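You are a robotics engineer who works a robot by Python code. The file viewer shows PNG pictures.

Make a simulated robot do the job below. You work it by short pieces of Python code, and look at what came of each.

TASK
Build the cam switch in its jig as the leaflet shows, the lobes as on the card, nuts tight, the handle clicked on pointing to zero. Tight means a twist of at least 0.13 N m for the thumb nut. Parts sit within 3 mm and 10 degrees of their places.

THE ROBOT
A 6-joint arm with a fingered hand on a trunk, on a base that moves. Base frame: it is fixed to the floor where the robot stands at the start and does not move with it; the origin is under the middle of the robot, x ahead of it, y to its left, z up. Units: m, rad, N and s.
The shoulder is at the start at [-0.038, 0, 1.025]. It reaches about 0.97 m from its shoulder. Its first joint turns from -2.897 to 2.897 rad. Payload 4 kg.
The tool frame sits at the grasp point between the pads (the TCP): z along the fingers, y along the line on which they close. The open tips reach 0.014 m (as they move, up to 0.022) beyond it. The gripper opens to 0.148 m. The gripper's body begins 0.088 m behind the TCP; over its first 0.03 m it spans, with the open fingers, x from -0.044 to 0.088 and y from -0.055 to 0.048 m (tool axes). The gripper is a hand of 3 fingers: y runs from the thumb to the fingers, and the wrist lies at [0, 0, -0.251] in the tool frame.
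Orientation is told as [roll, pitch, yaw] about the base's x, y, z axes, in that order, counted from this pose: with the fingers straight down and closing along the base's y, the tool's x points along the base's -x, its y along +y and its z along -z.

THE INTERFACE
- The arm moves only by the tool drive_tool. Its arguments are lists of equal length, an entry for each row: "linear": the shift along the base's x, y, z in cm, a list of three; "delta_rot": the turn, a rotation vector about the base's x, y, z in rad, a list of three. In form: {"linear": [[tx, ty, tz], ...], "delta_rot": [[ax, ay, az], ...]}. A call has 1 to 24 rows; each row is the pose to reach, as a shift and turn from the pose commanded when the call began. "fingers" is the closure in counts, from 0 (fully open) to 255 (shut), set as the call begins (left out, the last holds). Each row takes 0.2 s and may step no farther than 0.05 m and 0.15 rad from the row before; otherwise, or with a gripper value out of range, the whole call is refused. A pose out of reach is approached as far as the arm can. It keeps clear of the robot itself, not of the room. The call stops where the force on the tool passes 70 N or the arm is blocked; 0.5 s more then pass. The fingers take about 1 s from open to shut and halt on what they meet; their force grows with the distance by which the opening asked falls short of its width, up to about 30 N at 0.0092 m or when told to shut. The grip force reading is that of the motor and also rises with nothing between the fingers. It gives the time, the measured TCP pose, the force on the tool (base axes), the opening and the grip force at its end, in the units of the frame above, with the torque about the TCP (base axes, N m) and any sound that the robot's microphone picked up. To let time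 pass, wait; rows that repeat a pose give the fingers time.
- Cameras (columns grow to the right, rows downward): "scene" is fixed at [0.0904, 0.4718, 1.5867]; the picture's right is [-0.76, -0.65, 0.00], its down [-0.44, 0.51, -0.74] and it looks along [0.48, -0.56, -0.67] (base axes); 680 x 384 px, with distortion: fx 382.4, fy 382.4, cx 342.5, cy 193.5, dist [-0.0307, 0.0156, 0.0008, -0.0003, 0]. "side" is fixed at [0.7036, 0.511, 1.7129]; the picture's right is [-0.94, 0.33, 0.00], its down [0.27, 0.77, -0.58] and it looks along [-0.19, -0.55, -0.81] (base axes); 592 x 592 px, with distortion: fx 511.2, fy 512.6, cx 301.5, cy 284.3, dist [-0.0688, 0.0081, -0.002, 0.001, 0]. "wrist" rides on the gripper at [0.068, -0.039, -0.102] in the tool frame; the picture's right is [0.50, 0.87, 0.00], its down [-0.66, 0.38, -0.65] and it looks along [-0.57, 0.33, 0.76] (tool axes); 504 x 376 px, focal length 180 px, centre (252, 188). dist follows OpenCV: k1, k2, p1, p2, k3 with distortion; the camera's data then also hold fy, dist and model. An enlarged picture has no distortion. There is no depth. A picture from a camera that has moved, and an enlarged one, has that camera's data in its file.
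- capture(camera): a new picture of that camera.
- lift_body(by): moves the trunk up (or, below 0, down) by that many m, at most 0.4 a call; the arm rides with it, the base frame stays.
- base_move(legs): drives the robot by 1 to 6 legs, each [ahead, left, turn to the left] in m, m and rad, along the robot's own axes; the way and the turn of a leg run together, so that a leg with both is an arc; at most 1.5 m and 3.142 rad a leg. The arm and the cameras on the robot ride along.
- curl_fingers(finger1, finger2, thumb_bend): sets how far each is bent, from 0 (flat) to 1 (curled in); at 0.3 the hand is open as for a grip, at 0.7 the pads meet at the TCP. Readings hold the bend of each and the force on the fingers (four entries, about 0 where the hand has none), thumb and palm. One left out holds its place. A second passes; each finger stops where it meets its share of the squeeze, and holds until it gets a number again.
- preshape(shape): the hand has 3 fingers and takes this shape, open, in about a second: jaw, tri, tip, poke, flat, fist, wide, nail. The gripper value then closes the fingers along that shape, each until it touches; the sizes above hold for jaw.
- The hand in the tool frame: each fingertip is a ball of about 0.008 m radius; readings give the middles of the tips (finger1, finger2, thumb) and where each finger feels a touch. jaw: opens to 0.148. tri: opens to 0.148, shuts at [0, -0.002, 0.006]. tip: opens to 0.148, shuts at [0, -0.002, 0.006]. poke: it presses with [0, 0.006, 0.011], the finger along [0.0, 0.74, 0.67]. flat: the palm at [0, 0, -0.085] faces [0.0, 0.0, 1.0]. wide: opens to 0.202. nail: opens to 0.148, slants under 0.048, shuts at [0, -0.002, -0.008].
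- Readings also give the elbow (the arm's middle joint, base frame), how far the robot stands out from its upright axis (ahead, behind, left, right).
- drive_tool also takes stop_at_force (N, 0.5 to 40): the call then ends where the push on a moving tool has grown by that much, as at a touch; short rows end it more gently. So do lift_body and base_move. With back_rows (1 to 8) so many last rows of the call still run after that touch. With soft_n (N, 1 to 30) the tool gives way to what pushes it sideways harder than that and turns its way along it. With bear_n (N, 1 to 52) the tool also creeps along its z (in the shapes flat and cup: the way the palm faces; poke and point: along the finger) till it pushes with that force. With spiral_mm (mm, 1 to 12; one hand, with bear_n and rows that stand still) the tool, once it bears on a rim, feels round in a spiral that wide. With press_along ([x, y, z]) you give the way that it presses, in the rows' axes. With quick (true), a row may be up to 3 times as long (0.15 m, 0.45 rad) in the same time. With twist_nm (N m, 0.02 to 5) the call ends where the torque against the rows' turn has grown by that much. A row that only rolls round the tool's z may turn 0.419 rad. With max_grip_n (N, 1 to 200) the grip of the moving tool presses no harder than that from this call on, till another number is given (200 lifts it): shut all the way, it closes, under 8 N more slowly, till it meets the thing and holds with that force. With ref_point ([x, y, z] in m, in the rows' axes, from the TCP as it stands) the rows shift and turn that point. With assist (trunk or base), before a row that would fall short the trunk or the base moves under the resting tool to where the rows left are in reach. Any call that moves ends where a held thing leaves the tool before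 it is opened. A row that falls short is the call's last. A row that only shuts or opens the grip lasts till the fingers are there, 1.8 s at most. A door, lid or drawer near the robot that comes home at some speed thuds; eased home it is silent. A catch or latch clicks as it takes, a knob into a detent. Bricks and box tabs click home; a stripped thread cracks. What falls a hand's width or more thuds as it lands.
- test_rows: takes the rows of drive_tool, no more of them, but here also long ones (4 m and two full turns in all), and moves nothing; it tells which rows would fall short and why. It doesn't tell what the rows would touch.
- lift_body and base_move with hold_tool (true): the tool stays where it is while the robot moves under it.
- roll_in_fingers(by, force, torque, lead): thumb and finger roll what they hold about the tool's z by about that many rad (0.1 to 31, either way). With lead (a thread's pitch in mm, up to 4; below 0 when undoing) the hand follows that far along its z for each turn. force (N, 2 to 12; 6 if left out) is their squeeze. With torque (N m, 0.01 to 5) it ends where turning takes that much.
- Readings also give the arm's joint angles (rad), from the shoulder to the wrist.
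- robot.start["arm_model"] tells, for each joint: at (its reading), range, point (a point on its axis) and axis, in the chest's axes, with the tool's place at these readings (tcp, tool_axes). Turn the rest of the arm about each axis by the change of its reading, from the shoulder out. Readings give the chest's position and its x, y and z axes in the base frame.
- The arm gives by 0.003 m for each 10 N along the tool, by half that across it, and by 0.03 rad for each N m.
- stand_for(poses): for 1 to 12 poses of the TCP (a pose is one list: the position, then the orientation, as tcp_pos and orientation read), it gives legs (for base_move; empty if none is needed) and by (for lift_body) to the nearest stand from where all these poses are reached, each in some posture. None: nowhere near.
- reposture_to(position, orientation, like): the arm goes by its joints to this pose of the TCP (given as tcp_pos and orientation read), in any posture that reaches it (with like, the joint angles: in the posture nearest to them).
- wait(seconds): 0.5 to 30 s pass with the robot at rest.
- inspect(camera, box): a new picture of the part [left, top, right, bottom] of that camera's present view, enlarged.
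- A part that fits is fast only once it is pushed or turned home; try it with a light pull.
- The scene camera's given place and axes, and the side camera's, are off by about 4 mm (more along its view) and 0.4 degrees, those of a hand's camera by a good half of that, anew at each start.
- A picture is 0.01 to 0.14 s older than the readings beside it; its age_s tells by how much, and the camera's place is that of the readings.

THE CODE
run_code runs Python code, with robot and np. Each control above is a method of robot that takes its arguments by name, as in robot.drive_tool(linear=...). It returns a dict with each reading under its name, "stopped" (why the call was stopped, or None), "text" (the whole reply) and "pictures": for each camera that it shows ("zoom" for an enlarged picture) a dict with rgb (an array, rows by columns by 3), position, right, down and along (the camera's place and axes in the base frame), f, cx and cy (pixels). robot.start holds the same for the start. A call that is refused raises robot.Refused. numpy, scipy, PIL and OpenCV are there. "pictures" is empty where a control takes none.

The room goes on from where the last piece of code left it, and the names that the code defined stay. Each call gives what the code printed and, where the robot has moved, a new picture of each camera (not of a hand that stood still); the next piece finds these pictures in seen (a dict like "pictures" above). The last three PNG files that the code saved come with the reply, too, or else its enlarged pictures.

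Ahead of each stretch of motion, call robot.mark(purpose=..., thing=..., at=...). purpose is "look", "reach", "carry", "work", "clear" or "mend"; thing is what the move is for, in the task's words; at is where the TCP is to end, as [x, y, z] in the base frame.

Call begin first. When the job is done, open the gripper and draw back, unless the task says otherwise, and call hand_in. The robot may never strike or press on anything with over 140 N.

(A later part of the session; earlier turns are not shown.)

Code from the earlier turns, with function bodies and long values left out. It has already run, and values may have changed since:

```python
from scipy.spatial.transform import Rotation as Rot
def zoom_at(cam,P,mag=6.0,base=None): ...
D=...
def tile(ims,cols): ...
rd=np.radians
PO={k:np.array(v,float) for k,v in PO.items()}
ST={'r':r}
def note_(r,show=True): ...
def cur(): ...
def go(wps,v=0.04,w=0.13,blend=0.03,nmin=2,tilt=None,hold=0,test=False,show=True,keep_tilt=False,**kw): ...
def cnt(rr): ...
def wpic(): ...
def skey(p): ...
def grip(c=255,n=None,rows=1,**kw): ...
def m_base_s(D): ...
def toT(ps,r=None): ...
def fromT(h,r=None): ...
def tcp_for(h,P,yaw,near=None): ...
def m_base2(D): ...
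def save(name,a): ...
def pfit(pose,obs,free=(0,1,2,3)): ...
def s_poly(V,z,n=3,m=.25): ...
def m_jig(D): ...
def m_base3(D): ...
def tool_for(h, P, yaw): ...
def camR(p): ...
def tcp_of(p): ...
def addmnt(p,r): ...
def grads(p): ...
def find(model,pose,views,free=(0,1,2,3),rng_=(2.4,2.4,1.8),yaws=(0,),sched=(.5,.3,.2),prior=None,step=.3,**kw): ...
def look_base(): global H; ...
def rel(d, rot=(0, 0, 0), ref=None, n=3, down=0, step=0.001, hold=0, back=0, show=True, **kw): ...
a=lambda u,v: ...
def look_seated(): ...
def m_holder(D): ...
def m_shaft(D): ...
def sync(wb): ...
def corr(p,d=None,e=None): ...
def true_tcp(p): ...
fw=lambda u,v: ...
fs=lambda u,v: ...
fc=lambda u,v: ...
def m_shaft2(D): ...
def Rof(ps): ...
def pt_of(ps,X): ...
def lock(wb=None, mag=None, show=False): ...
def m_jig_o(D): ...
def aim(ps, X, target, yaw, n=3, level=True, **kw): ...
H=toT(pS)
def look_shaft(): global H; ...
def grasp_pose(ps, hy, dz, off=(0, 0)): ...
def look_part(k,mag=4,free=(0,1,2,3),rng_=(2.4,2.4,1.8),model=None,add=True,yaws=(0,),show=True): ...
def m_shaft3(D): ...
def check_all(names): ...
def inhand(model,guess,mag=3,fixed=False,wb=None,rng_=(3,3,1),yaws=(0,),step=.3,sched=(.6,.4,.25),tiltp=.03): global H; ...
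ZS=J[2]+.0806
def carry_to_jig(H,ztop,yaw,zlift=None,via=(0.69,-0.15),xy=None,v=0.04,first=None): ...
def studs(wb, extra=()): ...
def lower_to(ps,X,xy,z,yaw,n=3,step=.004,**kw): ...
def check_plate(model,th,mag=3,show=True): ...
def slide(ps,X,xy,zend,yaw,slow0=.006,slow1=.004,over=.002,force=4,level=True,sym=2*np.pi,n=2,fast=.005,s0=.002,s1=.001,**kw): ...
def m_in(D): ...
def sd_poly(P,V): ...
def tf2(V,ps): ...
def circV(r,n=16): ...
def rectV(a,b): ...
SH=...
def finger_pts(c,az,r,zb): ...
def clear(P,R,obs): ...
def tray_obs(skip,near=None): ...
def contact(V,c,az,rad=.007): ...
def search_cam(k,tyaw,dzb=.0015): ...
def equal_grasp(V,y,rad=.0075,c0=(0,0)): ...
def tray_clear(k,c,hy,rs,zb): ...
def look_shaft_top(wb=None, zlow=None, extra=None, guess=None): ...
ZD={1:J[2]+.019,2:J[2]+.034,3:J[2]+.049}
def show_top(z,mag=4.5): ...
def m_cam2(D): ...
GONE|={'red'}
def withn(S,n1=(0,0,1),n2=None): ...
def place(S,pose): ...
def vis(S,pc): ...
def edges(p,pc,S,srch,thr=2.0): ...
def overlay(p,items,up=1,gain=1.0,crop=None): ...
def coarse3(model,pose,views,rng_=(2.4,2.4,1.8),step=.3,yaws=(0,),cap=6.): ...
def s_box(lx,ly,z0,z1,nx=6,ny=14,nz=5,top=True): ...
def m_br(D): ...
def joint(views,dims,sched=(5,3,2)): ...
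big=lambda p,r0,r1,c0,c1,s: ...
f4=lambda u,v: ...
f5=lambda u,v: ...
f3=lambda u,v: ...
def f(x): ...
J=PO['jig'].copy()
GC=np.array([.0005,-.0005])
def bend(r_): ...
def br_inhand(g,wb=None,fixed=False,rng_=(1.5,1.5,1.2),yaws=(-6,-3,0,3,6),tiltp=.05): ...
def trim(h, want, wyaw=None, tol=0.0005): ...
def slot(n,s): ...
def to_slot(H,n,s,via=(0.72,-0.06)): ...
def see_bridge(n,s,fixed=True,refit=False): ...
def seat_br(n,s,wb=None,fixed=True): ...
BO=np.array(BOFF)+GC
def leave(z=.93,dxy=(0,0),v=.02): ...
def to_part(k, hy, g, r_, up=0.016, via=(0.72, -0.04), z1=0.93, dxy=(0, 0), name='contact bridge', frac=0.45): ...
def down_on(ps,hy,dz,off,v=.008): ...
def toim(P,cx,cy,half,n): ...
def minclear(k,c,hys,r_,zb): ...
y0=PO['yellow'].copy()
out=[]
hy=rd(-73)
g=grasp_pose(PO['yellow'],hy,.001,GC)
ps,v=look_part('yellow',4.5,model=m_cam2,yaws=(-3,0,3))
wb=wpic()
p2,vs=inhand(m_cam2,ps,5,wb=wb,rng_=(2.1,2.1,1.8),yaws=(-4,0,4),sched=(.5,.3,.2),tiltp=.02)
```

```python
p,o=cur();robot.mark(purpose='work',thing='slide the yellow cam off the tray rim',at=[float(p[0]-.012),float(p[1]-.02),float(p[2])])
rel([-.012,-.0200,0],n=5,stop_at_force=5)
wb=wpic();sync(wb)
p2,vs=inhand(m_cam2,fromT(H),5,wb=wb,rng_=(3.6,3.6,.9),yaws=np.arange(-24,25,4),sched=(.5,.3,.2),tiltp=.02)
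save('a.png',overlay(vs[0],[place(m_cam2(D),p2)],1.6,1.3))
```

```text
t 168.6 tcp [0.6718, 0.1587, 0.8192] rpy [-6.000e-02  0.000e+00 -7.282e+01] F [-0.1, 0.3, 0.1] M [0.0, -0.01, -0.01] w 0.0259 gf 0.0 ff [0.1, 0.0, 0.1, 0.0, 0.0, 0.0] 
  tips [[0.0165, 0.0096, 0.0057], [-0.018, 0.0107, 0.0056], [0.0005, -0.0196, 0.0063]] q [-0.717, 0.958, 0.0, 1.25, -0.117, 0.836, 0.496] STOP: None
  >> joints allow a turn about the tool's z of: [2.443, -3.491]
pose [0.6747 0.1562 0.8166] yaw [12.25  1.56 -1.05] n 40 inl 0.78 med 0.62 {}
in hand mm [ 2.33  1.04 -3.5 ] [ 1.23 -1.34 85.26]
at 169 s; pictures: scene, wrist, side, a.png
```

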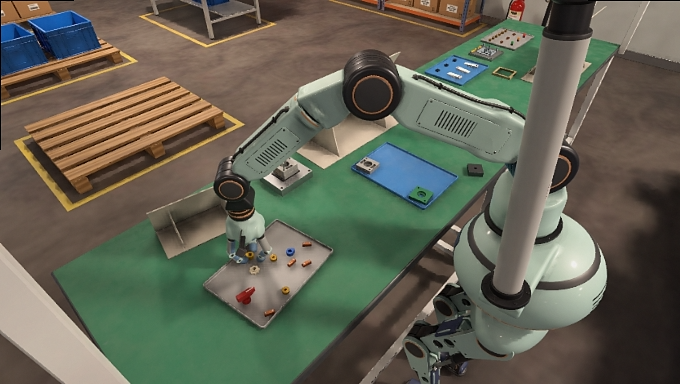

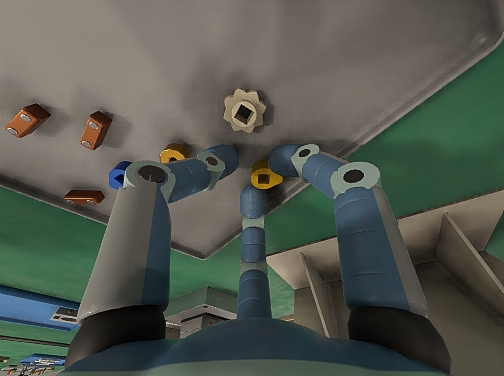

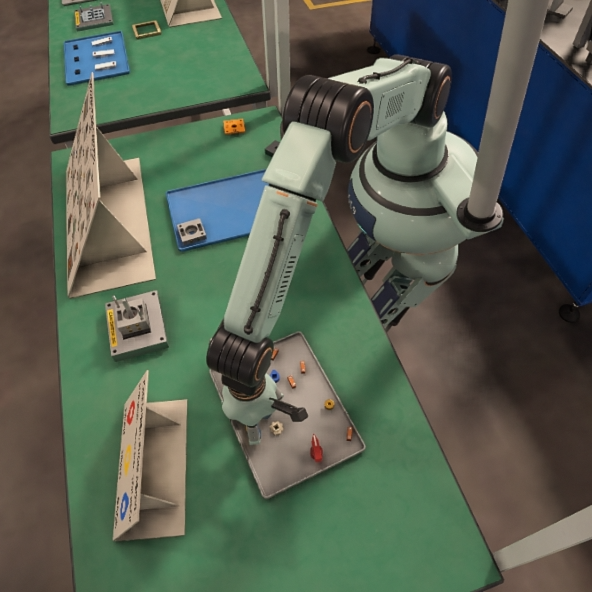

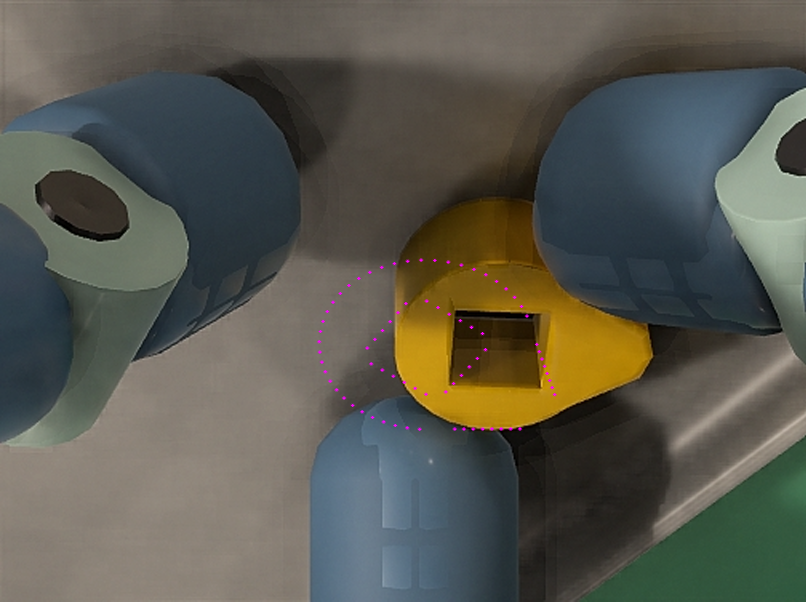

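```python
g0=fromT((np.array([0.000,.008,-.0042]),Rot.from_euler('z',rd(115))))
p2,vs=inhand(m_cam2,g0,5,wb=wb,rng_=(3.6,3.6,.9),yaws=np.arange(-12,13,4),sched=(.5,.3,.2),tiltp=.01)
save('a.png',overlay(vs[0],[place(m_cam2(D),p2)],1.6,1.3))
v=zoom_at('side',p2[:3]);check_all(['star','nut1'])
print(cur(),p2)
PO['yellow'][[0,1,3]]=p2[[0,1,3]]
for rel_ in (65,70,75,80):
    hy=np.degrees(p2[3])+rel_-150
    print(rel_,round(hy,1),[(float(a),b) for a,b in tray_clear('yellow',p2[:2],rd(hy),[.0191,.0209,.0196],.8138)])
```

```text
pose [0.6804 0.16   0.8146] yaw [42.84 -0.21 -1.38] n 77 inl 0.84 med 0.7 {}
in hand mm [ 0.41  7.55 -5.51] [ -1.14  -0.82 115.88]
star [-0.  0.] -0.0 match 1.00 | nut1 [0.4 0.4] 0.0 match 0.23 | 
(array([0.67303101, 0.15816828, 0.82012555]), array([-1.000e-03,  0.000e+00, -1.271e+00])) [ 0.68037153  0.15998747  0.81461643  0.74769112 -0.00364447 -0.02407036]
65 -42.2 [(11.8, 'star'), (-1.6, 'rim'), (13.5, 'nut1')]
70 -37.2 [(9.6, 'star'), (-2.0, 'rim'), (15.2, 'nut1')]
75 -32.2 [(7.6, 'star'), (-2.3, 'rim'), (17.1, 'nut1')]
80 -27.2 [(5.7, 'star'), (-2.4, 'rim'), (19.2, 'nut1')]
at 169 s; pictures: a.png
```

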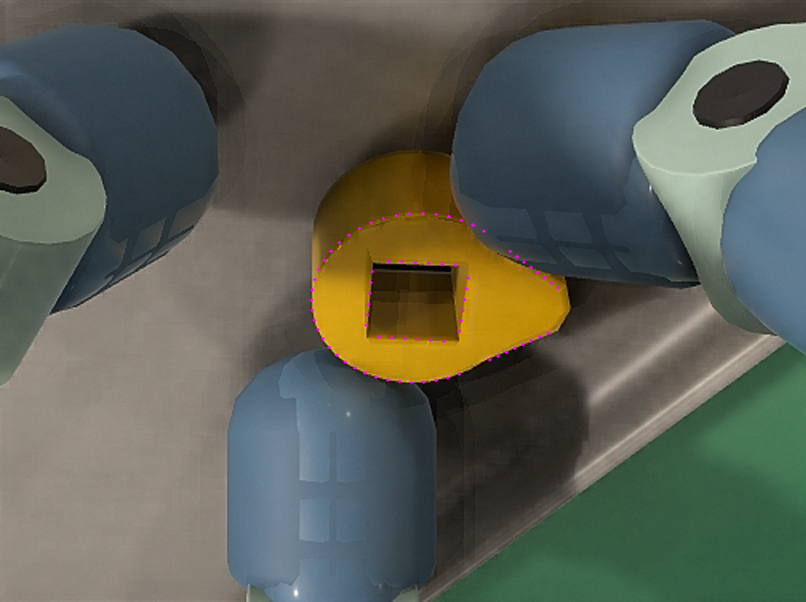

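```python
p,o=cur();d=np.array([-.0070,-.0015,0]);c=p2[:3]+d
hy=p2[3]+rd(75-150);g=grasp_pose(np.r_[c,p2[3]],hy,.0012,GC);print(g,p)
print([(float(a),b) for a,b in tray_clear('yellow',(p+d)[:2]+[.0015,0],o[2],[.0191,.0209,.0196],.8138)],[(float(a),b) for a,b in tray_clear('yellow',g[:2]+[.0015,0],hy,[.0191,.0209,.0196],.8138)])
rel(d,n=2,hold=1,show=False)
robot.mark(purpose='reach',thing='yellow cam',at=[float(x) for x in g[:3]])
go([[g[0],g[1],g[2],o[2]+(hy-o[2])*.4],g],v=.02,w=.13,blend=.01)
wb=wpic();sync(wb)
g0=fromT((np.array([0.0005,0,-.0048]),Rot.from_euler('z',rd(75))))
p2,vs=inhand(m_cam2,g0,5,wb=wb,rng_=(3.6,3.6,1.2),yaws=np.arange(-12,13,4),sched=(.5,.3,.2),tiltp=.01)
save('a.png',overlay(vs[0],[place(m_cam2(D),p2)],1.6,1.3))
```

```text
[ 0.6732144   0.1591769   0.81941643 -0.56130582] [0.67303101 0.15816828 0.82012555]
[(10.6, 'star'), (14.9, 'rim'), (4.8, 'nut1')] [(2.5, 'star'), (1.4, 'rim'), (11.8, 'nut1')]
t 171.3 tcp [0.6735, 0.1582, 0.8181] rpy [  0.     0.06 -32.14] F [-0.2, 0.3, 0.7] M [0.02, 0.02, 0.01] w 0.0259 gf 0.0 ff [0.1, 0.0, 0.0, 0.1, 0.0, 0.0] 
  tips [[0.0165, 0.0096, 0.0057], [-0.018, 0.0107, 0.0056], [0.0005, -0.0196, 0.0063]] q [-0.717, 0.965, 0.0, 1.239, -0.113, 0.841, -0.216] STOP: None
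  >> joints allow a turn about the tool's z of: [3.142, -2.793]
pose [0.6777 0.1621 0.815 ] yaw [50.93  0.62 -1.71] n 80 inl 0.76 med 0.68 {}
in hand mm [ 1.99  3.48 -5.4 ] [-1.09 -1.53 83.15]
at 171 s; pictures: scene, wrist, side, a.png
```

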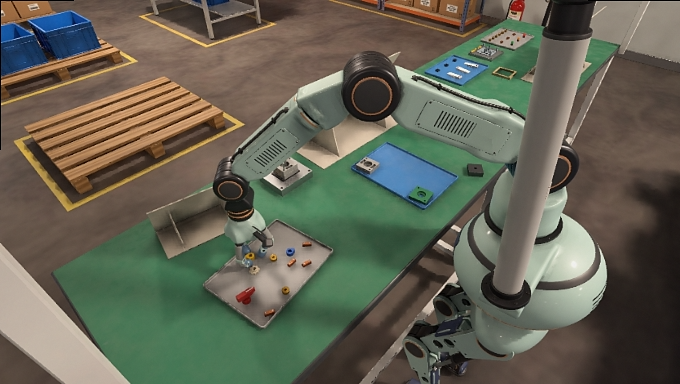

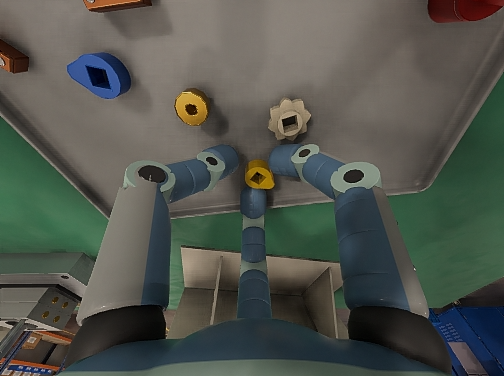

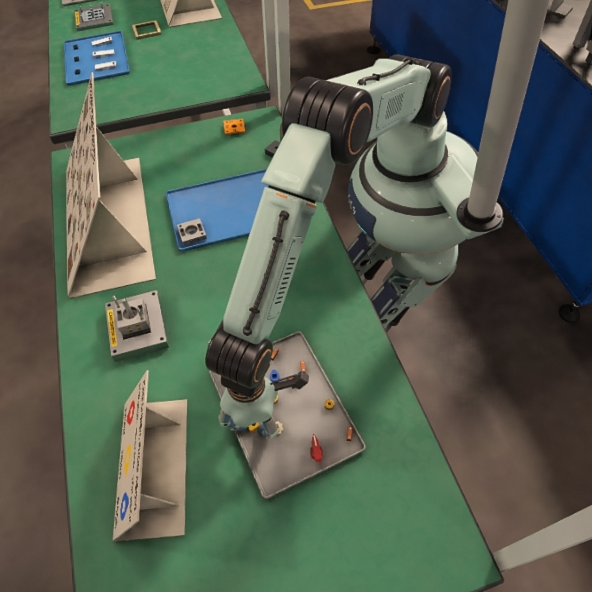

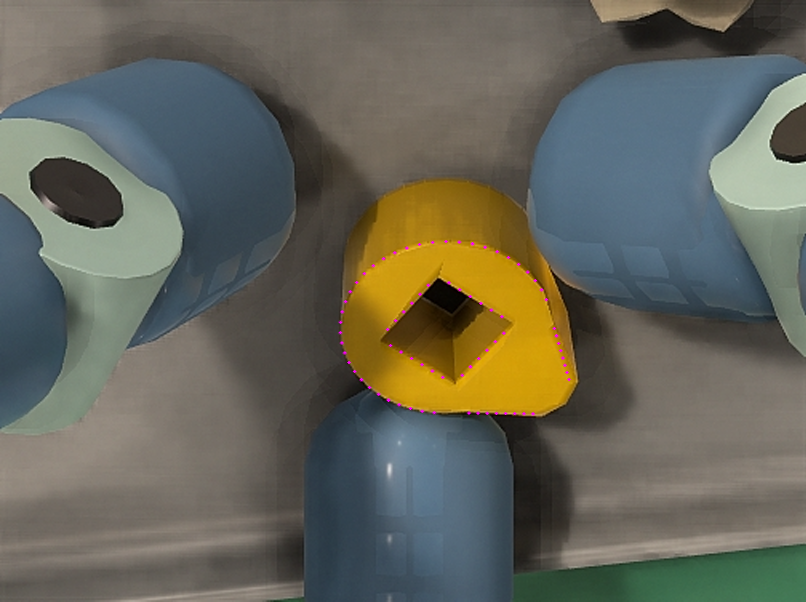

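```python
robot.drive_tool
r=note_(robot.drive_tool(linear=[[.15,.15,0],[.15,.15,-.03]],delta_rot=[[0,0,rd(2)],[0,0,rd(9)]]),False);ST['yaw']+=rd(9)
grip(255,8)
wb=wpic();sync(wb)
g0=fromT((np.array([0.0005,0,-.0048]),Rot.from_euler('z',rd(75))))
p2,vs=inhand(m_cam2,g0,5,wb=wb,rng_=(3,3,1.2),yaws=np.arange(-12,13,4),sched=(.5,.3,.2),tiltp=.02)
save('a.png',overlay(vs[0],[place(m_cam2(D),p2)],1.6,1.3))
```

```text
t 173.0 tcp [0.6733, 0.1621, 0.8194] rpy [  0.     0.06 -23.15] F [-0.3, 0.1, 0.5] M [-0.02, -0.02, 0.0] w 0.016 gf 8.3 ff [4.2, 4.1, 0.0, 0.1, 4.0, 0.0] 
  tips [[0.0137, 0.0072, 0.0048], [-0.0137, 0.0077, 0.0062], [0.0, -0.0163, 0.0065]] q [-0.719, 0.969, 0.0, 1.229, -0.113, 0.846, -0.372] STOP: None
  >> mean force: [0.08, -0.04, 0.35] | touch: [[0.0088, 0.0048, 0.005], [-0.0065, 0.0048, 0.0057], [-0.001, -0.0086, 0.0057]] | joints allow a turn about the tool's z of: [3.316, -2.618]
pose [0.6714 0.1616 0.8187] yaw [51.93  2.18  1.11] n 65 inl 0.78 med 0.7 {}
in hand mm [-2.19 -1.42 -1.04] [ 1.99 -1.08 75.18]
at 173 s; pictures: scene, wrist, side, a.png
```

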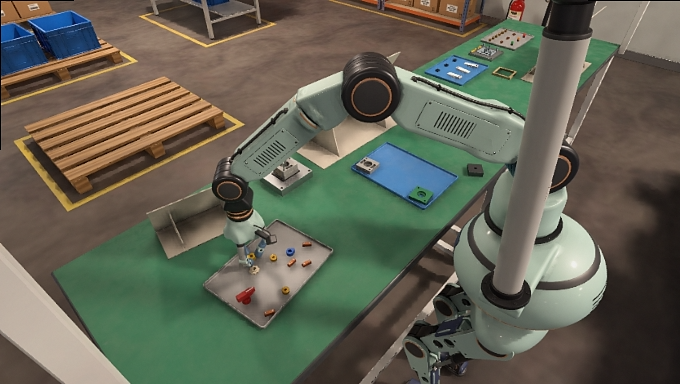

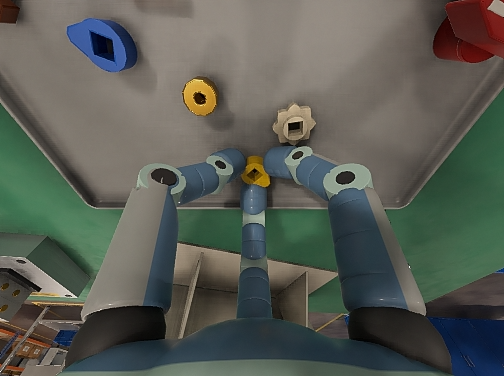

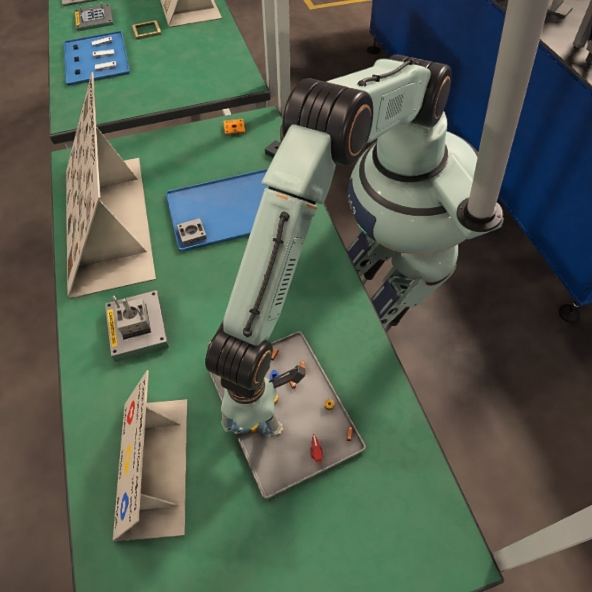

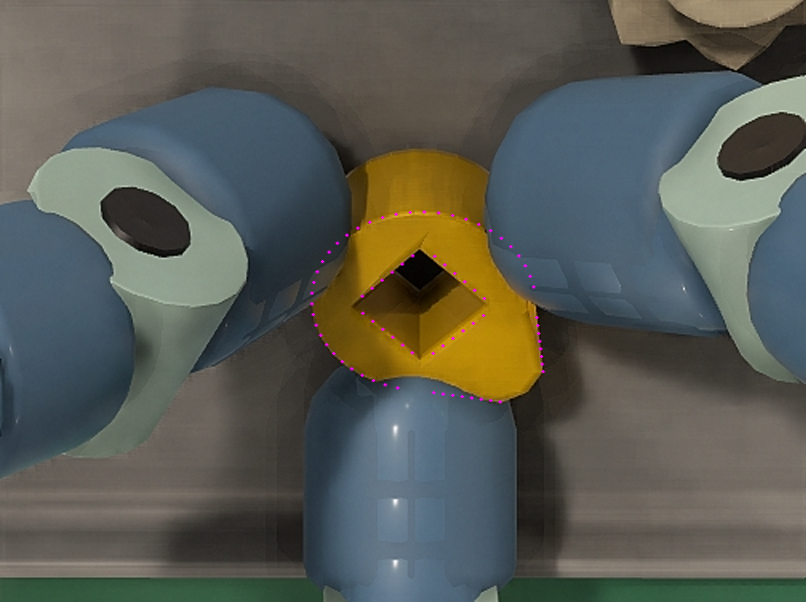

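```python
GONE.add('yellow')
g0=fromT((np.array([0.0,0,-.0045]),Rot.from_euler('z',rd(75))),true_tcp(wb))
p3=find(m_cam2,g0,vs,free=(0,1,3),rng_=(2.1,2.1,.01),yaws=(-3,0,3));H=toT(p3,true_tcp(wb));print(H[0],np.degrees(H[1].as_euler('xyz')))
tg=tcp_for(H,[J[0],J[1],ZD[2]],J[3]+np.pi/2);robot.mark(purpose='carry',thing='yellow cam onto the shaft, lobe right',at=[float(x) for x in tg[:3]])
carry_to_jig(H,ZS+.011+.005,J[3]+np.pi/2,via=(0.75,-0.05),zlift=.938)
wb,pj=lock()
ps,vs=inhand(m_cam2,fromT(H),5,fixed=True,wb=wb,rng_=(2.1,2.1,2.1),yaws=(-3,0,3),sched=(.5,.3,.2),tiltp=.03)
save('a.png',tile([overlay(vs[0],[place(m_cam2(D),ps)],1.5,1.6)]+[overlay(p,[place(m_cam2(D),ps)],2,1.4,564) for p in vs[1:]],3))
pS,ims=look_shaft_top(wb,ZD[2]);save('b.png',tile(ims,3))
print('bottom - shaft top',(pt_of(ps,[0,0,-.011])-pS[:3])*1e3,np.degrees(ps[3]-pS[3]))
```

```text
pose [0.6738 0.1617 0.8152] yaw [55.04  0.1   0.21] n 55 inl 0.51 med 1.73 {}
[ 4.79782640e-05 -3.83392415e-04 -4.49973167e-03] [-3.04085836e-08  1.93470113e-07  7.83056098e+01]
t 176.1 tcp [0.8462, -0.1197, 0.9265] rpy [-0.17  0.06 10.03] F [-0.7, -0.5, 0.1] M [0.0, 0.0, -0.01] w 0.0163 gf 7.7 ff [6.0, 6.5, 0.1, 0.0, 5.7, 0.0] 
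  tips [[0.0137, 0.0072, 0.0048], [-0.0134, 0.0073, 0.0051], [-0.0006, -0.0142, 0.0053]] q [-0.209, 0.855, 0.0, 1.058, -0.035, 1.1, -1.518] STOP: None
  >> touch: [[0.0091, 0.0063, 0.0049], [-0.0075, 0.0051, 0.005], [0.0004, -0.0084, 0.0051]] | joints allow a turn about the tool's z of: [4.538, -1.396]
lock [ 0.33 -0.33 -0.6   0.13  0.14 -0.54] n 108 / 144
pose [ 0.8465 -0.1211  0.922 ] yaw [88.56  0.71 -0.37] n 170 inl 0.79 med 0.71 {}
in hand mm [ 0.3  -0.08 -4.4 ] [-0.34 -0.92 78.58]
shaft top - jig mm [0.37 0.06] yaw 0.8
bottom - shaft top [-0.11905798 -1.8948419   4.71802497] 89.31381732790327
at 176 s; pictures: scene, wrist, side, a.png, b.png
```

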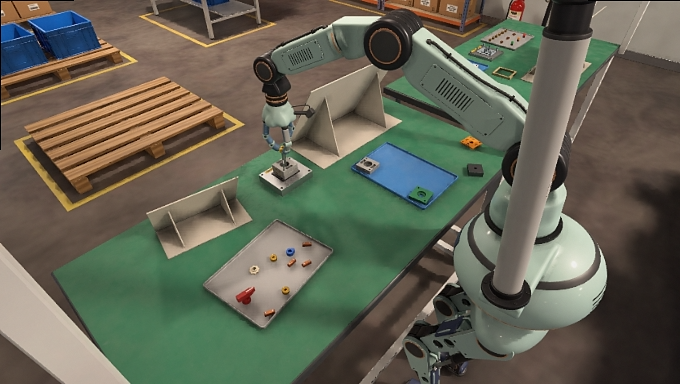

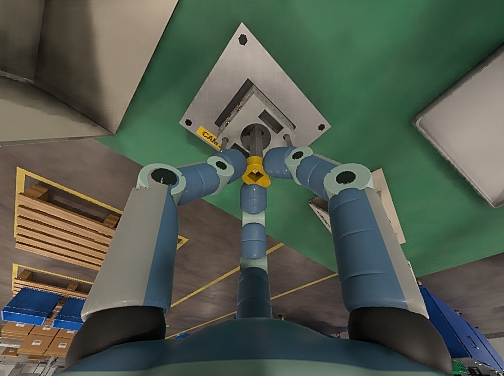

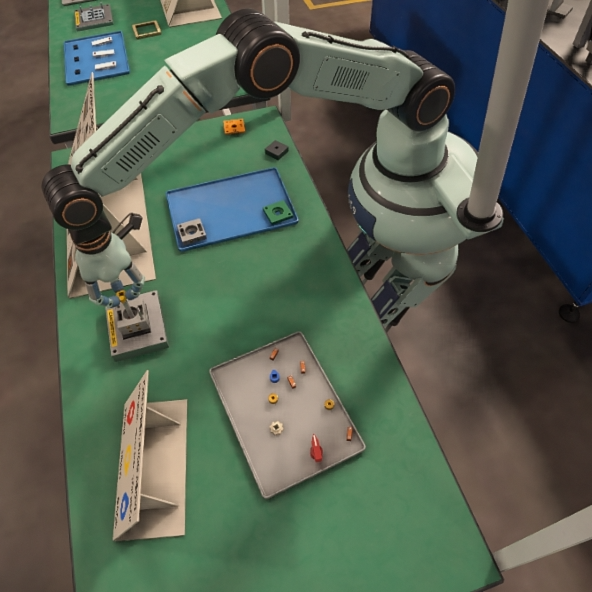

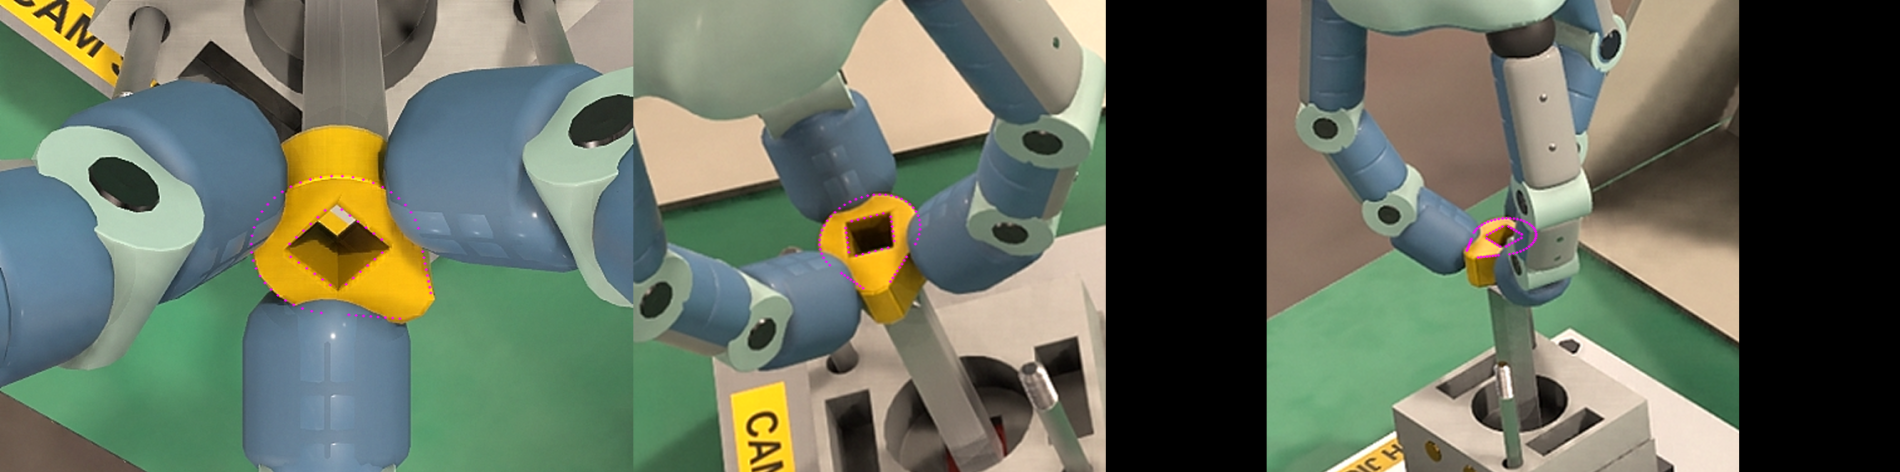

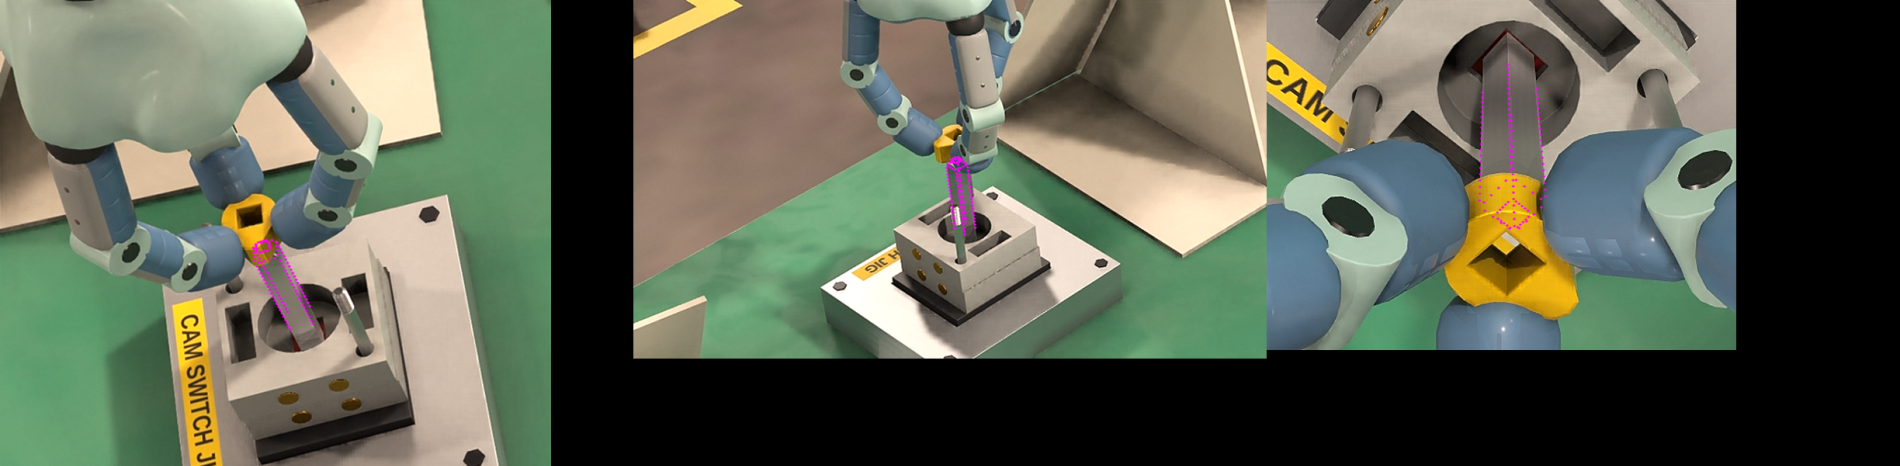

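```python
slide(ps,[0,0,-.011],pS[:2],ZD[2]-.001,J[3]+rd(.4),slow0=.010,force=3,sym=np.pi/2,slow1=.003,over=.001)
vs=show_top(ZD[2])
```

```text
shift mm [0.12 1.89 0.  ] turn [-0.71  0.37  0.28] down 52.3
t 180.4 tcp [0.8461, -0.117, 0.8723] rpy [-0.46  0.34 10.6 ] F [0.1, 0.1, -0.4] M [0.0, 0.01, 0.01] w 0.0156 gf 7.7 ff [4.7, 5.0, 0.0, 0.0, 4.8, 0.0] 
  tips [[0.0108, 0.0078, 0.0039], [-0.0095, 0.0066, 0.0044], [0.0, -0.0117, 0.0042]] q [-0.215, 0.939, 0.0, 1.052, -0.042, 1.028, -1.517] STOP: None
  >> touch: [[0.0089, 0.0048, 0.0041], [-0.0063, 0.0051, 0.0042], [-0.0004, -0.0097, 0.0056]] | joints allow a turn about the tool's z of: [4.538, -1.396]
at 180 s; pictures: scene, wrist, side, a.png
```

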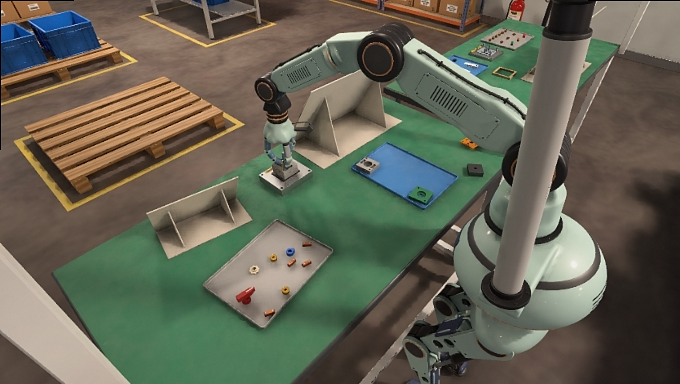

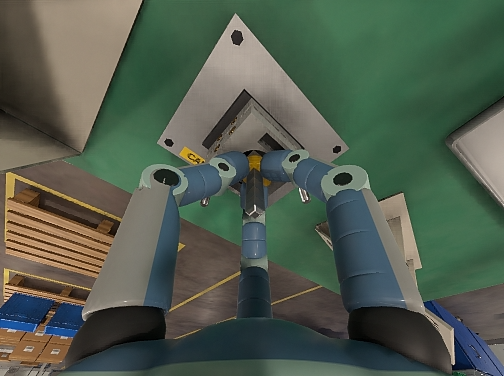

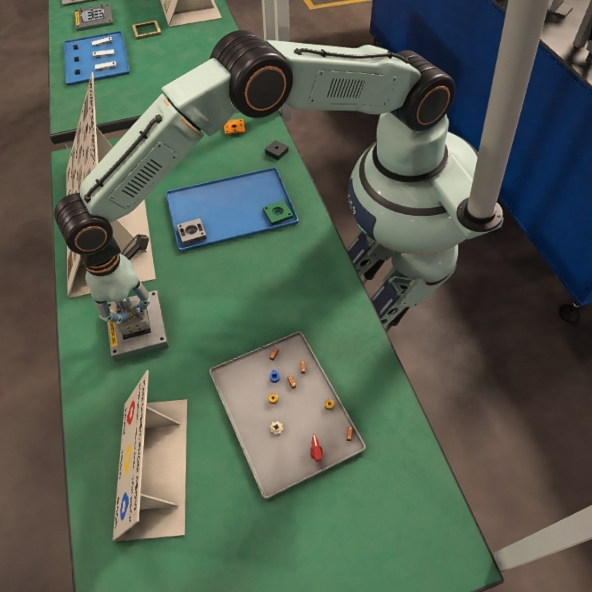

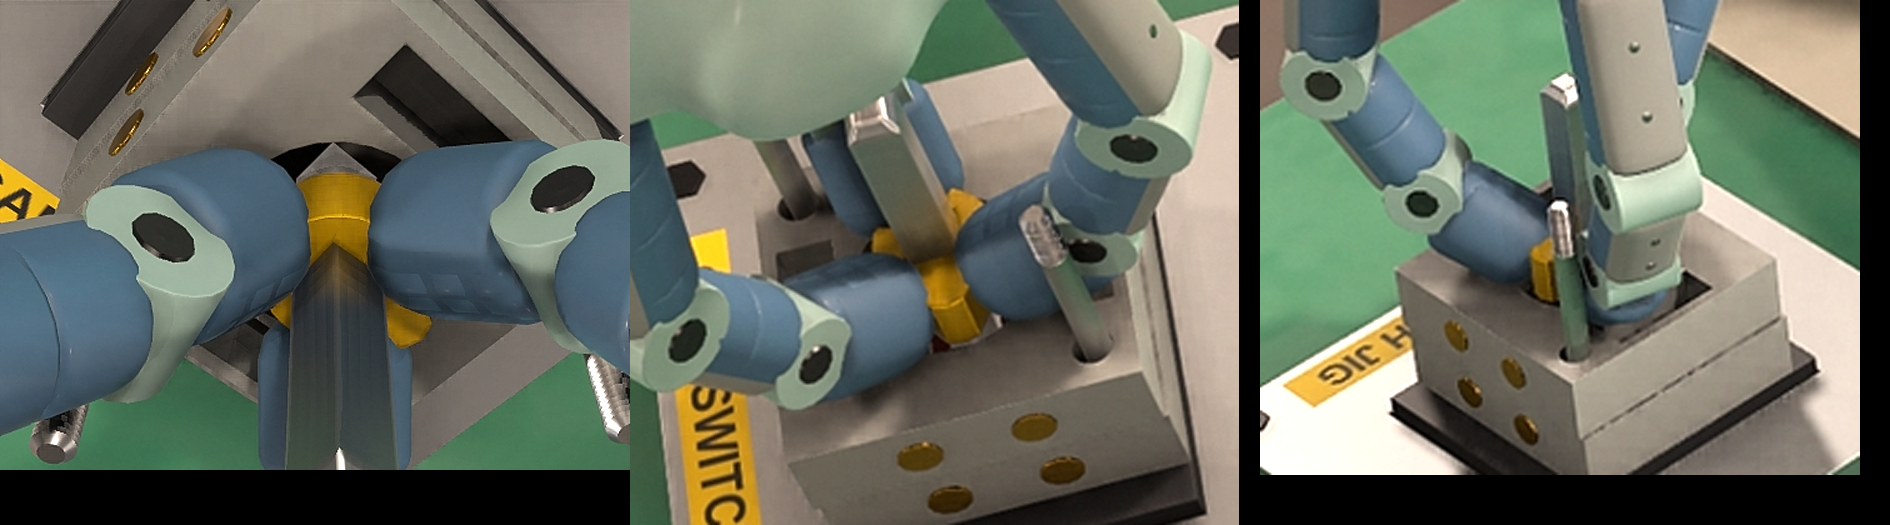

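```python
robot.mark(purpose='clear',thing='yellow cam',at=[0.846,-0.117,0.93])
rel([0,0,.003],n=2,hold=1,fingers=cnt(.0215))
wb,pj=lock()
g0=np.r_[J[:2],ZD[2],J[3]+np.pi/2]
vs=[zoom_at('wrist',g0[:3],5,wb),zoom_at('side',g0[:3]),zoom_at('scene',g0[:3])]
pc=find(m_cam2,g0,vs,rng_=(.9,.9,2.4));print('cam - seat',((pc-g0)[:3]*1e3).round(2),np.degrees(pc[3]-g0[3]).round(1))
save('a.png',tile([overlay(vs[0],[place(m_cam2(D),pc)],1.5,1.6)]+[overlay(p,[place(m_cam2(D),pc)],2,1.4,564) for p in vs[1:]],3))
check_all(['br2','br3','br1','br6','blue','star','nut1','nut2','deckA','green'])
for k in ('br2','br3'):
  for a in (90,-90):
    hy=PO[k][3]+rd(a);g=grasp_pose(PO[k],hy,-.0003,BO);print(k,round(np.degrees(hy)),[(float(a),b) for a,b in tray_clear(k,g[:2],hy,[.0195]*3,g[2]-.006)])
```

```text
t 181.5 tcp [0.8463, -0.1176, 0.8761] rpy [-0.46  0.34 10.6 ] F [0.2, -0.2, -0.4] M [-0.02, -0.04, -0.01] w 0.025 gf 0.1 ff [0.0, 0.0, 0.0, 0.0, 0.0, 0.1] 
  tips [[0.0164, 0.0104, 0.005], [-0.0161, 0.0103, 0.0055], [-0.0002, -0.0212, 0.006]] q [-0.215, 0.934, 0.0, 1.054, -0.042, 1.031, -1.517] STOP: None
  >> joints allow a turn about the tool's z of: [4.538, -1.396]
lock [ 0.16 -2.02  0.42 -0.    0.1   0.05] n 109 / 144
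pose [ 0.8461 -0.1193  0.859 ] yaw [88.34] n 162 inl 0.64 med 1.23 {}
cam - seat [-0.15 -0.13 -0.67] -0.1
br2 [ 0.  -0.1] 0.2 match 0.46 | br3 [-0.  -0.1] -0.2 match 0.49 | br1 [-0.  -0.1] 0.0 match 0.48 | br6 [-0.  -0.2] 0.1 match 0.37 | blue [-0.  0.] 0.6 match 0.95 | star [-0.  0.] -0.0 match 1.00 | nut1 [0. 0.] 0.0 match 0.77 | nut2 [ 0.2 -0. ] 0.0 match 0.83 | deckA [ 0.  -0.1] -0.1 match 1.00 | green [-0.1  0.1] 0.1 match 0.99 | 
br2 75 [(0.4, 'rim'), (14.5, 'rim'), (8.3, 'br3')]
br2 -105 [(-3.2, 'br3'), (19.4, 'br1'), (2.8, 'rim')]
br3 93 [(1.1, 'br2'), (20.3, 'br2'), (2.8, 'blue')]
br3 -87 [(9.2, 'nut1'), (-7.2, 'blue'), (2.8, 'br2')]
at 181 s; pictures: scene, wrist, side, a.png
```

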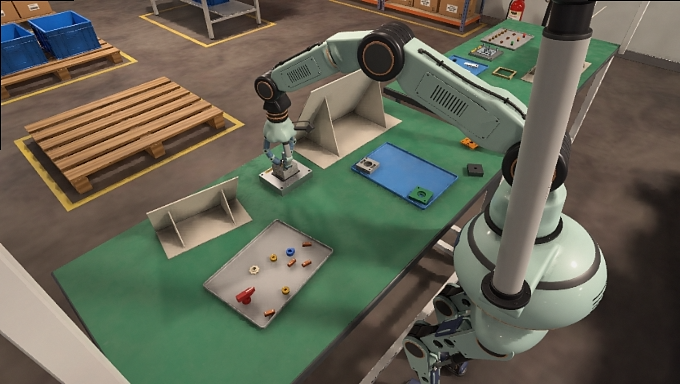

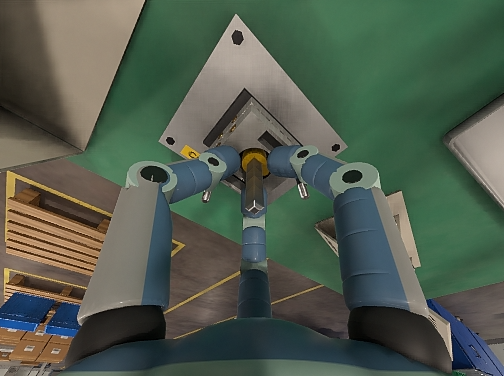

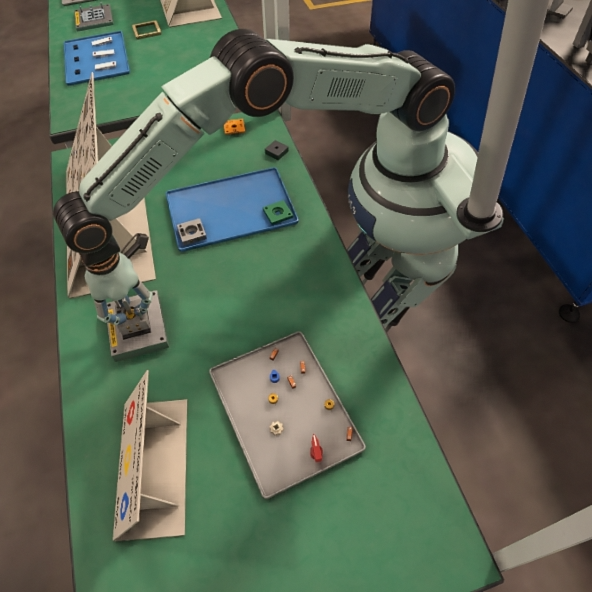

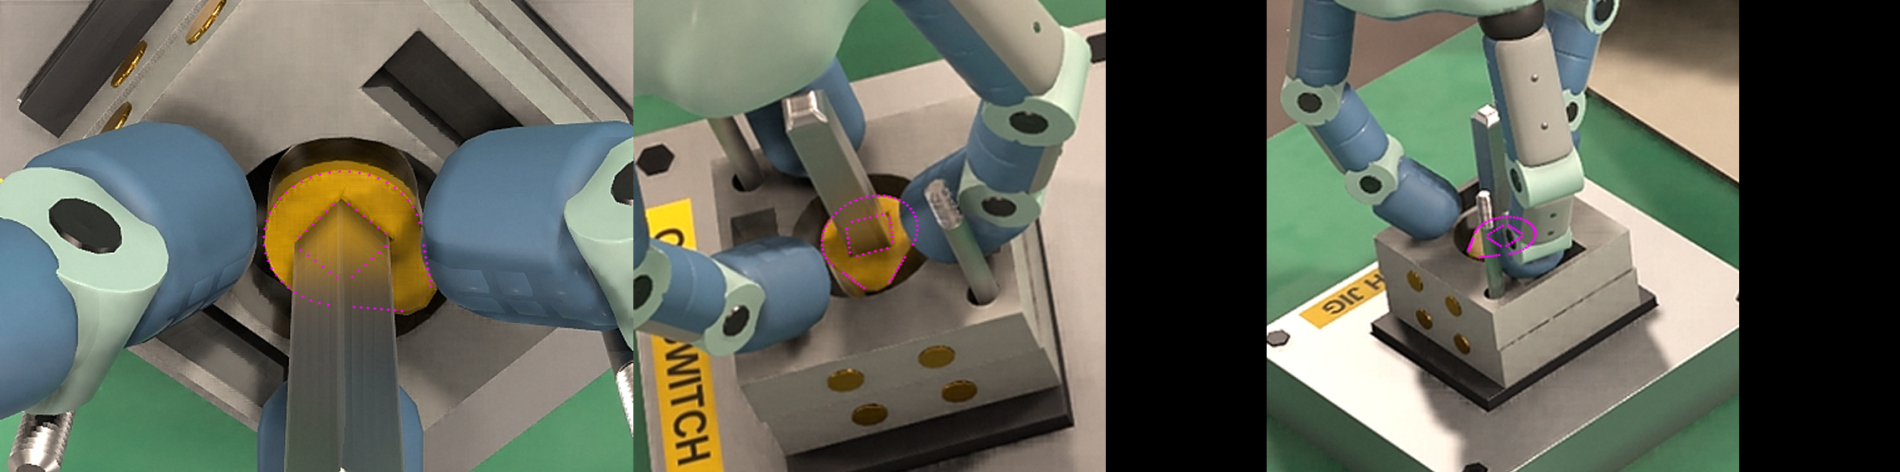

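```python
hy=PO['br2'][3]+np.pi/2;g=grasp_pose(PO['br2'],hy,-.0003,BO)
to_part('br2',hy,g,.0195,via=(0.72,-0.05))
ps,v=look_part('br2',5,yaws=(-3,0,3))
```

```text
t 185.5 tcp [0.5498, 0.0826, 0.8372] rpy [-0.11  0.11 75.52] F [-0.1, -0.2, -0.2] M [0.03, 0.01, -0.03] w 0.0236 gf 0.2 ff [0.0, 0.1, 0.0, 0.0, 0.0, 0.0] 
  tips [[0.0167, 0.0101, 0.0068], [-0.0166, 0.0092, 0.0055], [-0.0008, -0.0193, 0.0059]] q [-0.768, 0.66, 0.0, 1.878, -0.194, 0.517, -1.951] STOP: None
  >> joints allow a turn about the tool's z of: [4.887, -1.047]
pose [0.5537 0.0814 0.8134] yaw [-14.8] n 80 inl 0.78 med 0.62 {}
br2 seen - stored mm [-0.05 -0.88 -0.45] tcp(pic) [0.5499 0.0802 0.837 ]
at 186 s; pictures: scene, wrist, side, a.png
```

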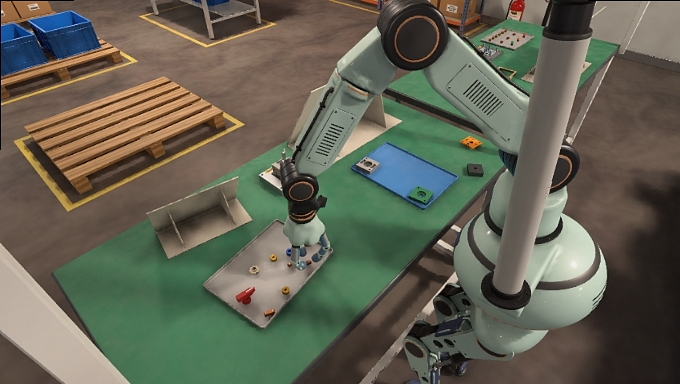

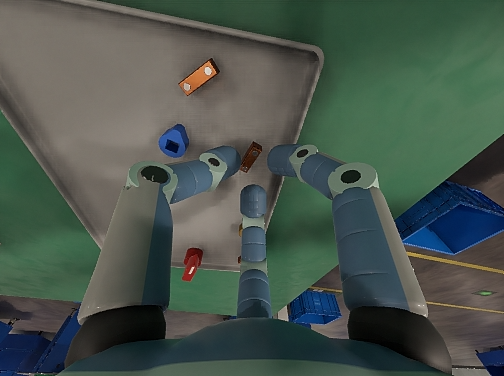

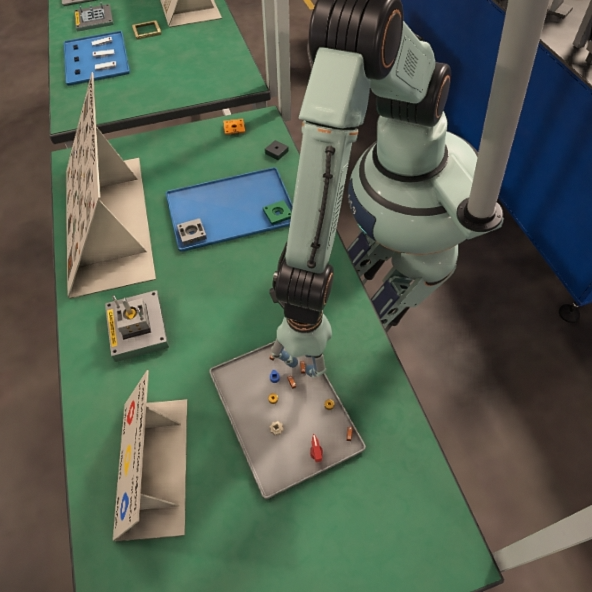

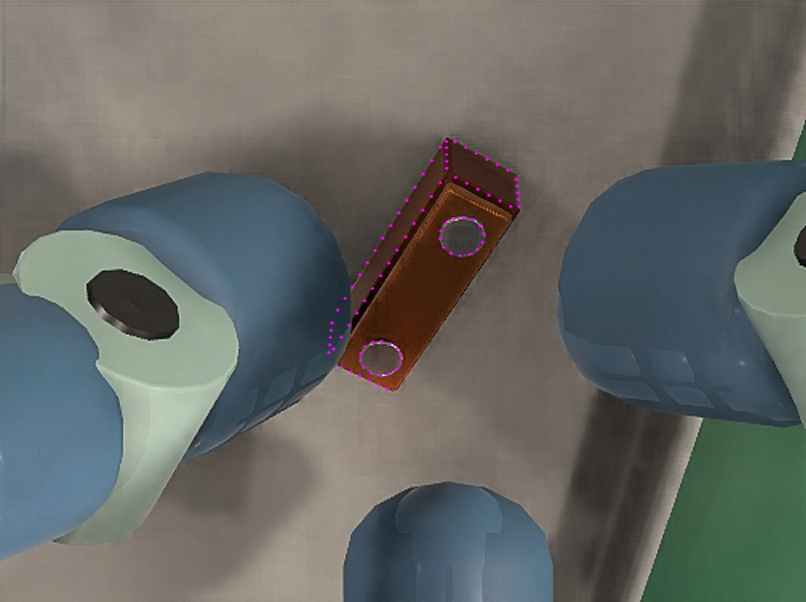

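```python
hy=ps[3]+np.pi/2
down_on(ps,hy,.0001,BO)
wb=wpic();sync(wb)
p2,vs=br_inhand(ps,wb)
save('a.png',overlay(vs[0],[place(m_br(D),p2)],1.6,1.3))
def br_ok(): return abs(H[0][0]-.0002)<.0013 and abs(H[0][1]+.004)<.0013 and H[0][2]>-.0064
if br_ok():
    grip(cnt(0.0118),6);wb=wpic();sync(wb)
    p2,vs=br_inhand(p2,wb,yaws=(-3,0,3));save('b.png',overlay(vs[0],[place(m_br(D),p2)],1.6,1.3))
```

```text
t 186.6 tcp [0.5512, 0.085, 0.8191] rpy [0.000e+00 6.000e-02 7.494e+01] F [-0.4, -0.1, 0.7] M [-0.02, 0.02, 0.03] w 0.0236 gf 0.1 ff [0.0, 0.1, 0.0, 0.1, 0.0, 0.0] 
  tips [[0.0167, 0.0101, 0.0068], [-0.0166, 0.0092, 0.0055], [-0.0008, -0.0193, 0.0059]] q [-0.768, 0.702, 0.0, 1.866, -0.202, 0.487, -1.932] STOP: None
  >> joints allow a turn about the tool's z of: [4.887, -1.047]
pose [0.5536 0.0831 0.8144] yaw [-14.98  -0.27   1.04] n 92 inl 0.82 med 0.71 {}
in hand mm [-0.41 -3.62 -6.3 ] [ -0.42   1.   -89.86]
t 187.7 tcp [0.5511, 0.0849, 0.8193] rpy [0.000e+00 6.000e-02 7.494e+01] F [-0.4, 0.5, -0.1] M [0.0, -0.03, -0.01] w 0.0138 gf 3.7 ff [1.9, 1.7, 0.0, 0.0, 3.4, 0.0] 
  tips [[0.0076, 0.0062, 0.0044], [-0.008, 0.0062, 0.0033], [0.0002, -0.0128, 0.0042]] q [-0.768, 0.7, 0.0, 1.866, -0.204, 0.487, -1.932] STOP: None
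  >> mean force: [-0.08, 0.08, 0.02] | touch: [[0.0068, 0.0004, 0.0058], [-0.0083, -0.0002, 0.0064], [-0.0001, -0.0075, 0.0068]] | joints allow a turn about the tool's z of: [4.887, -1.047]
pose [0.5544 0.0821 0.8143] yaw [-12.54   0.45   2.2 ] n 67 inl 0.76 med 0.62 {}
in hand mm [-1.01 -4.7  -6.59] [ 6.000e-02  2.320e+00 -8.741e+01]
at 188 s; pictures: scene, wrist, side, a.png, b.png
```

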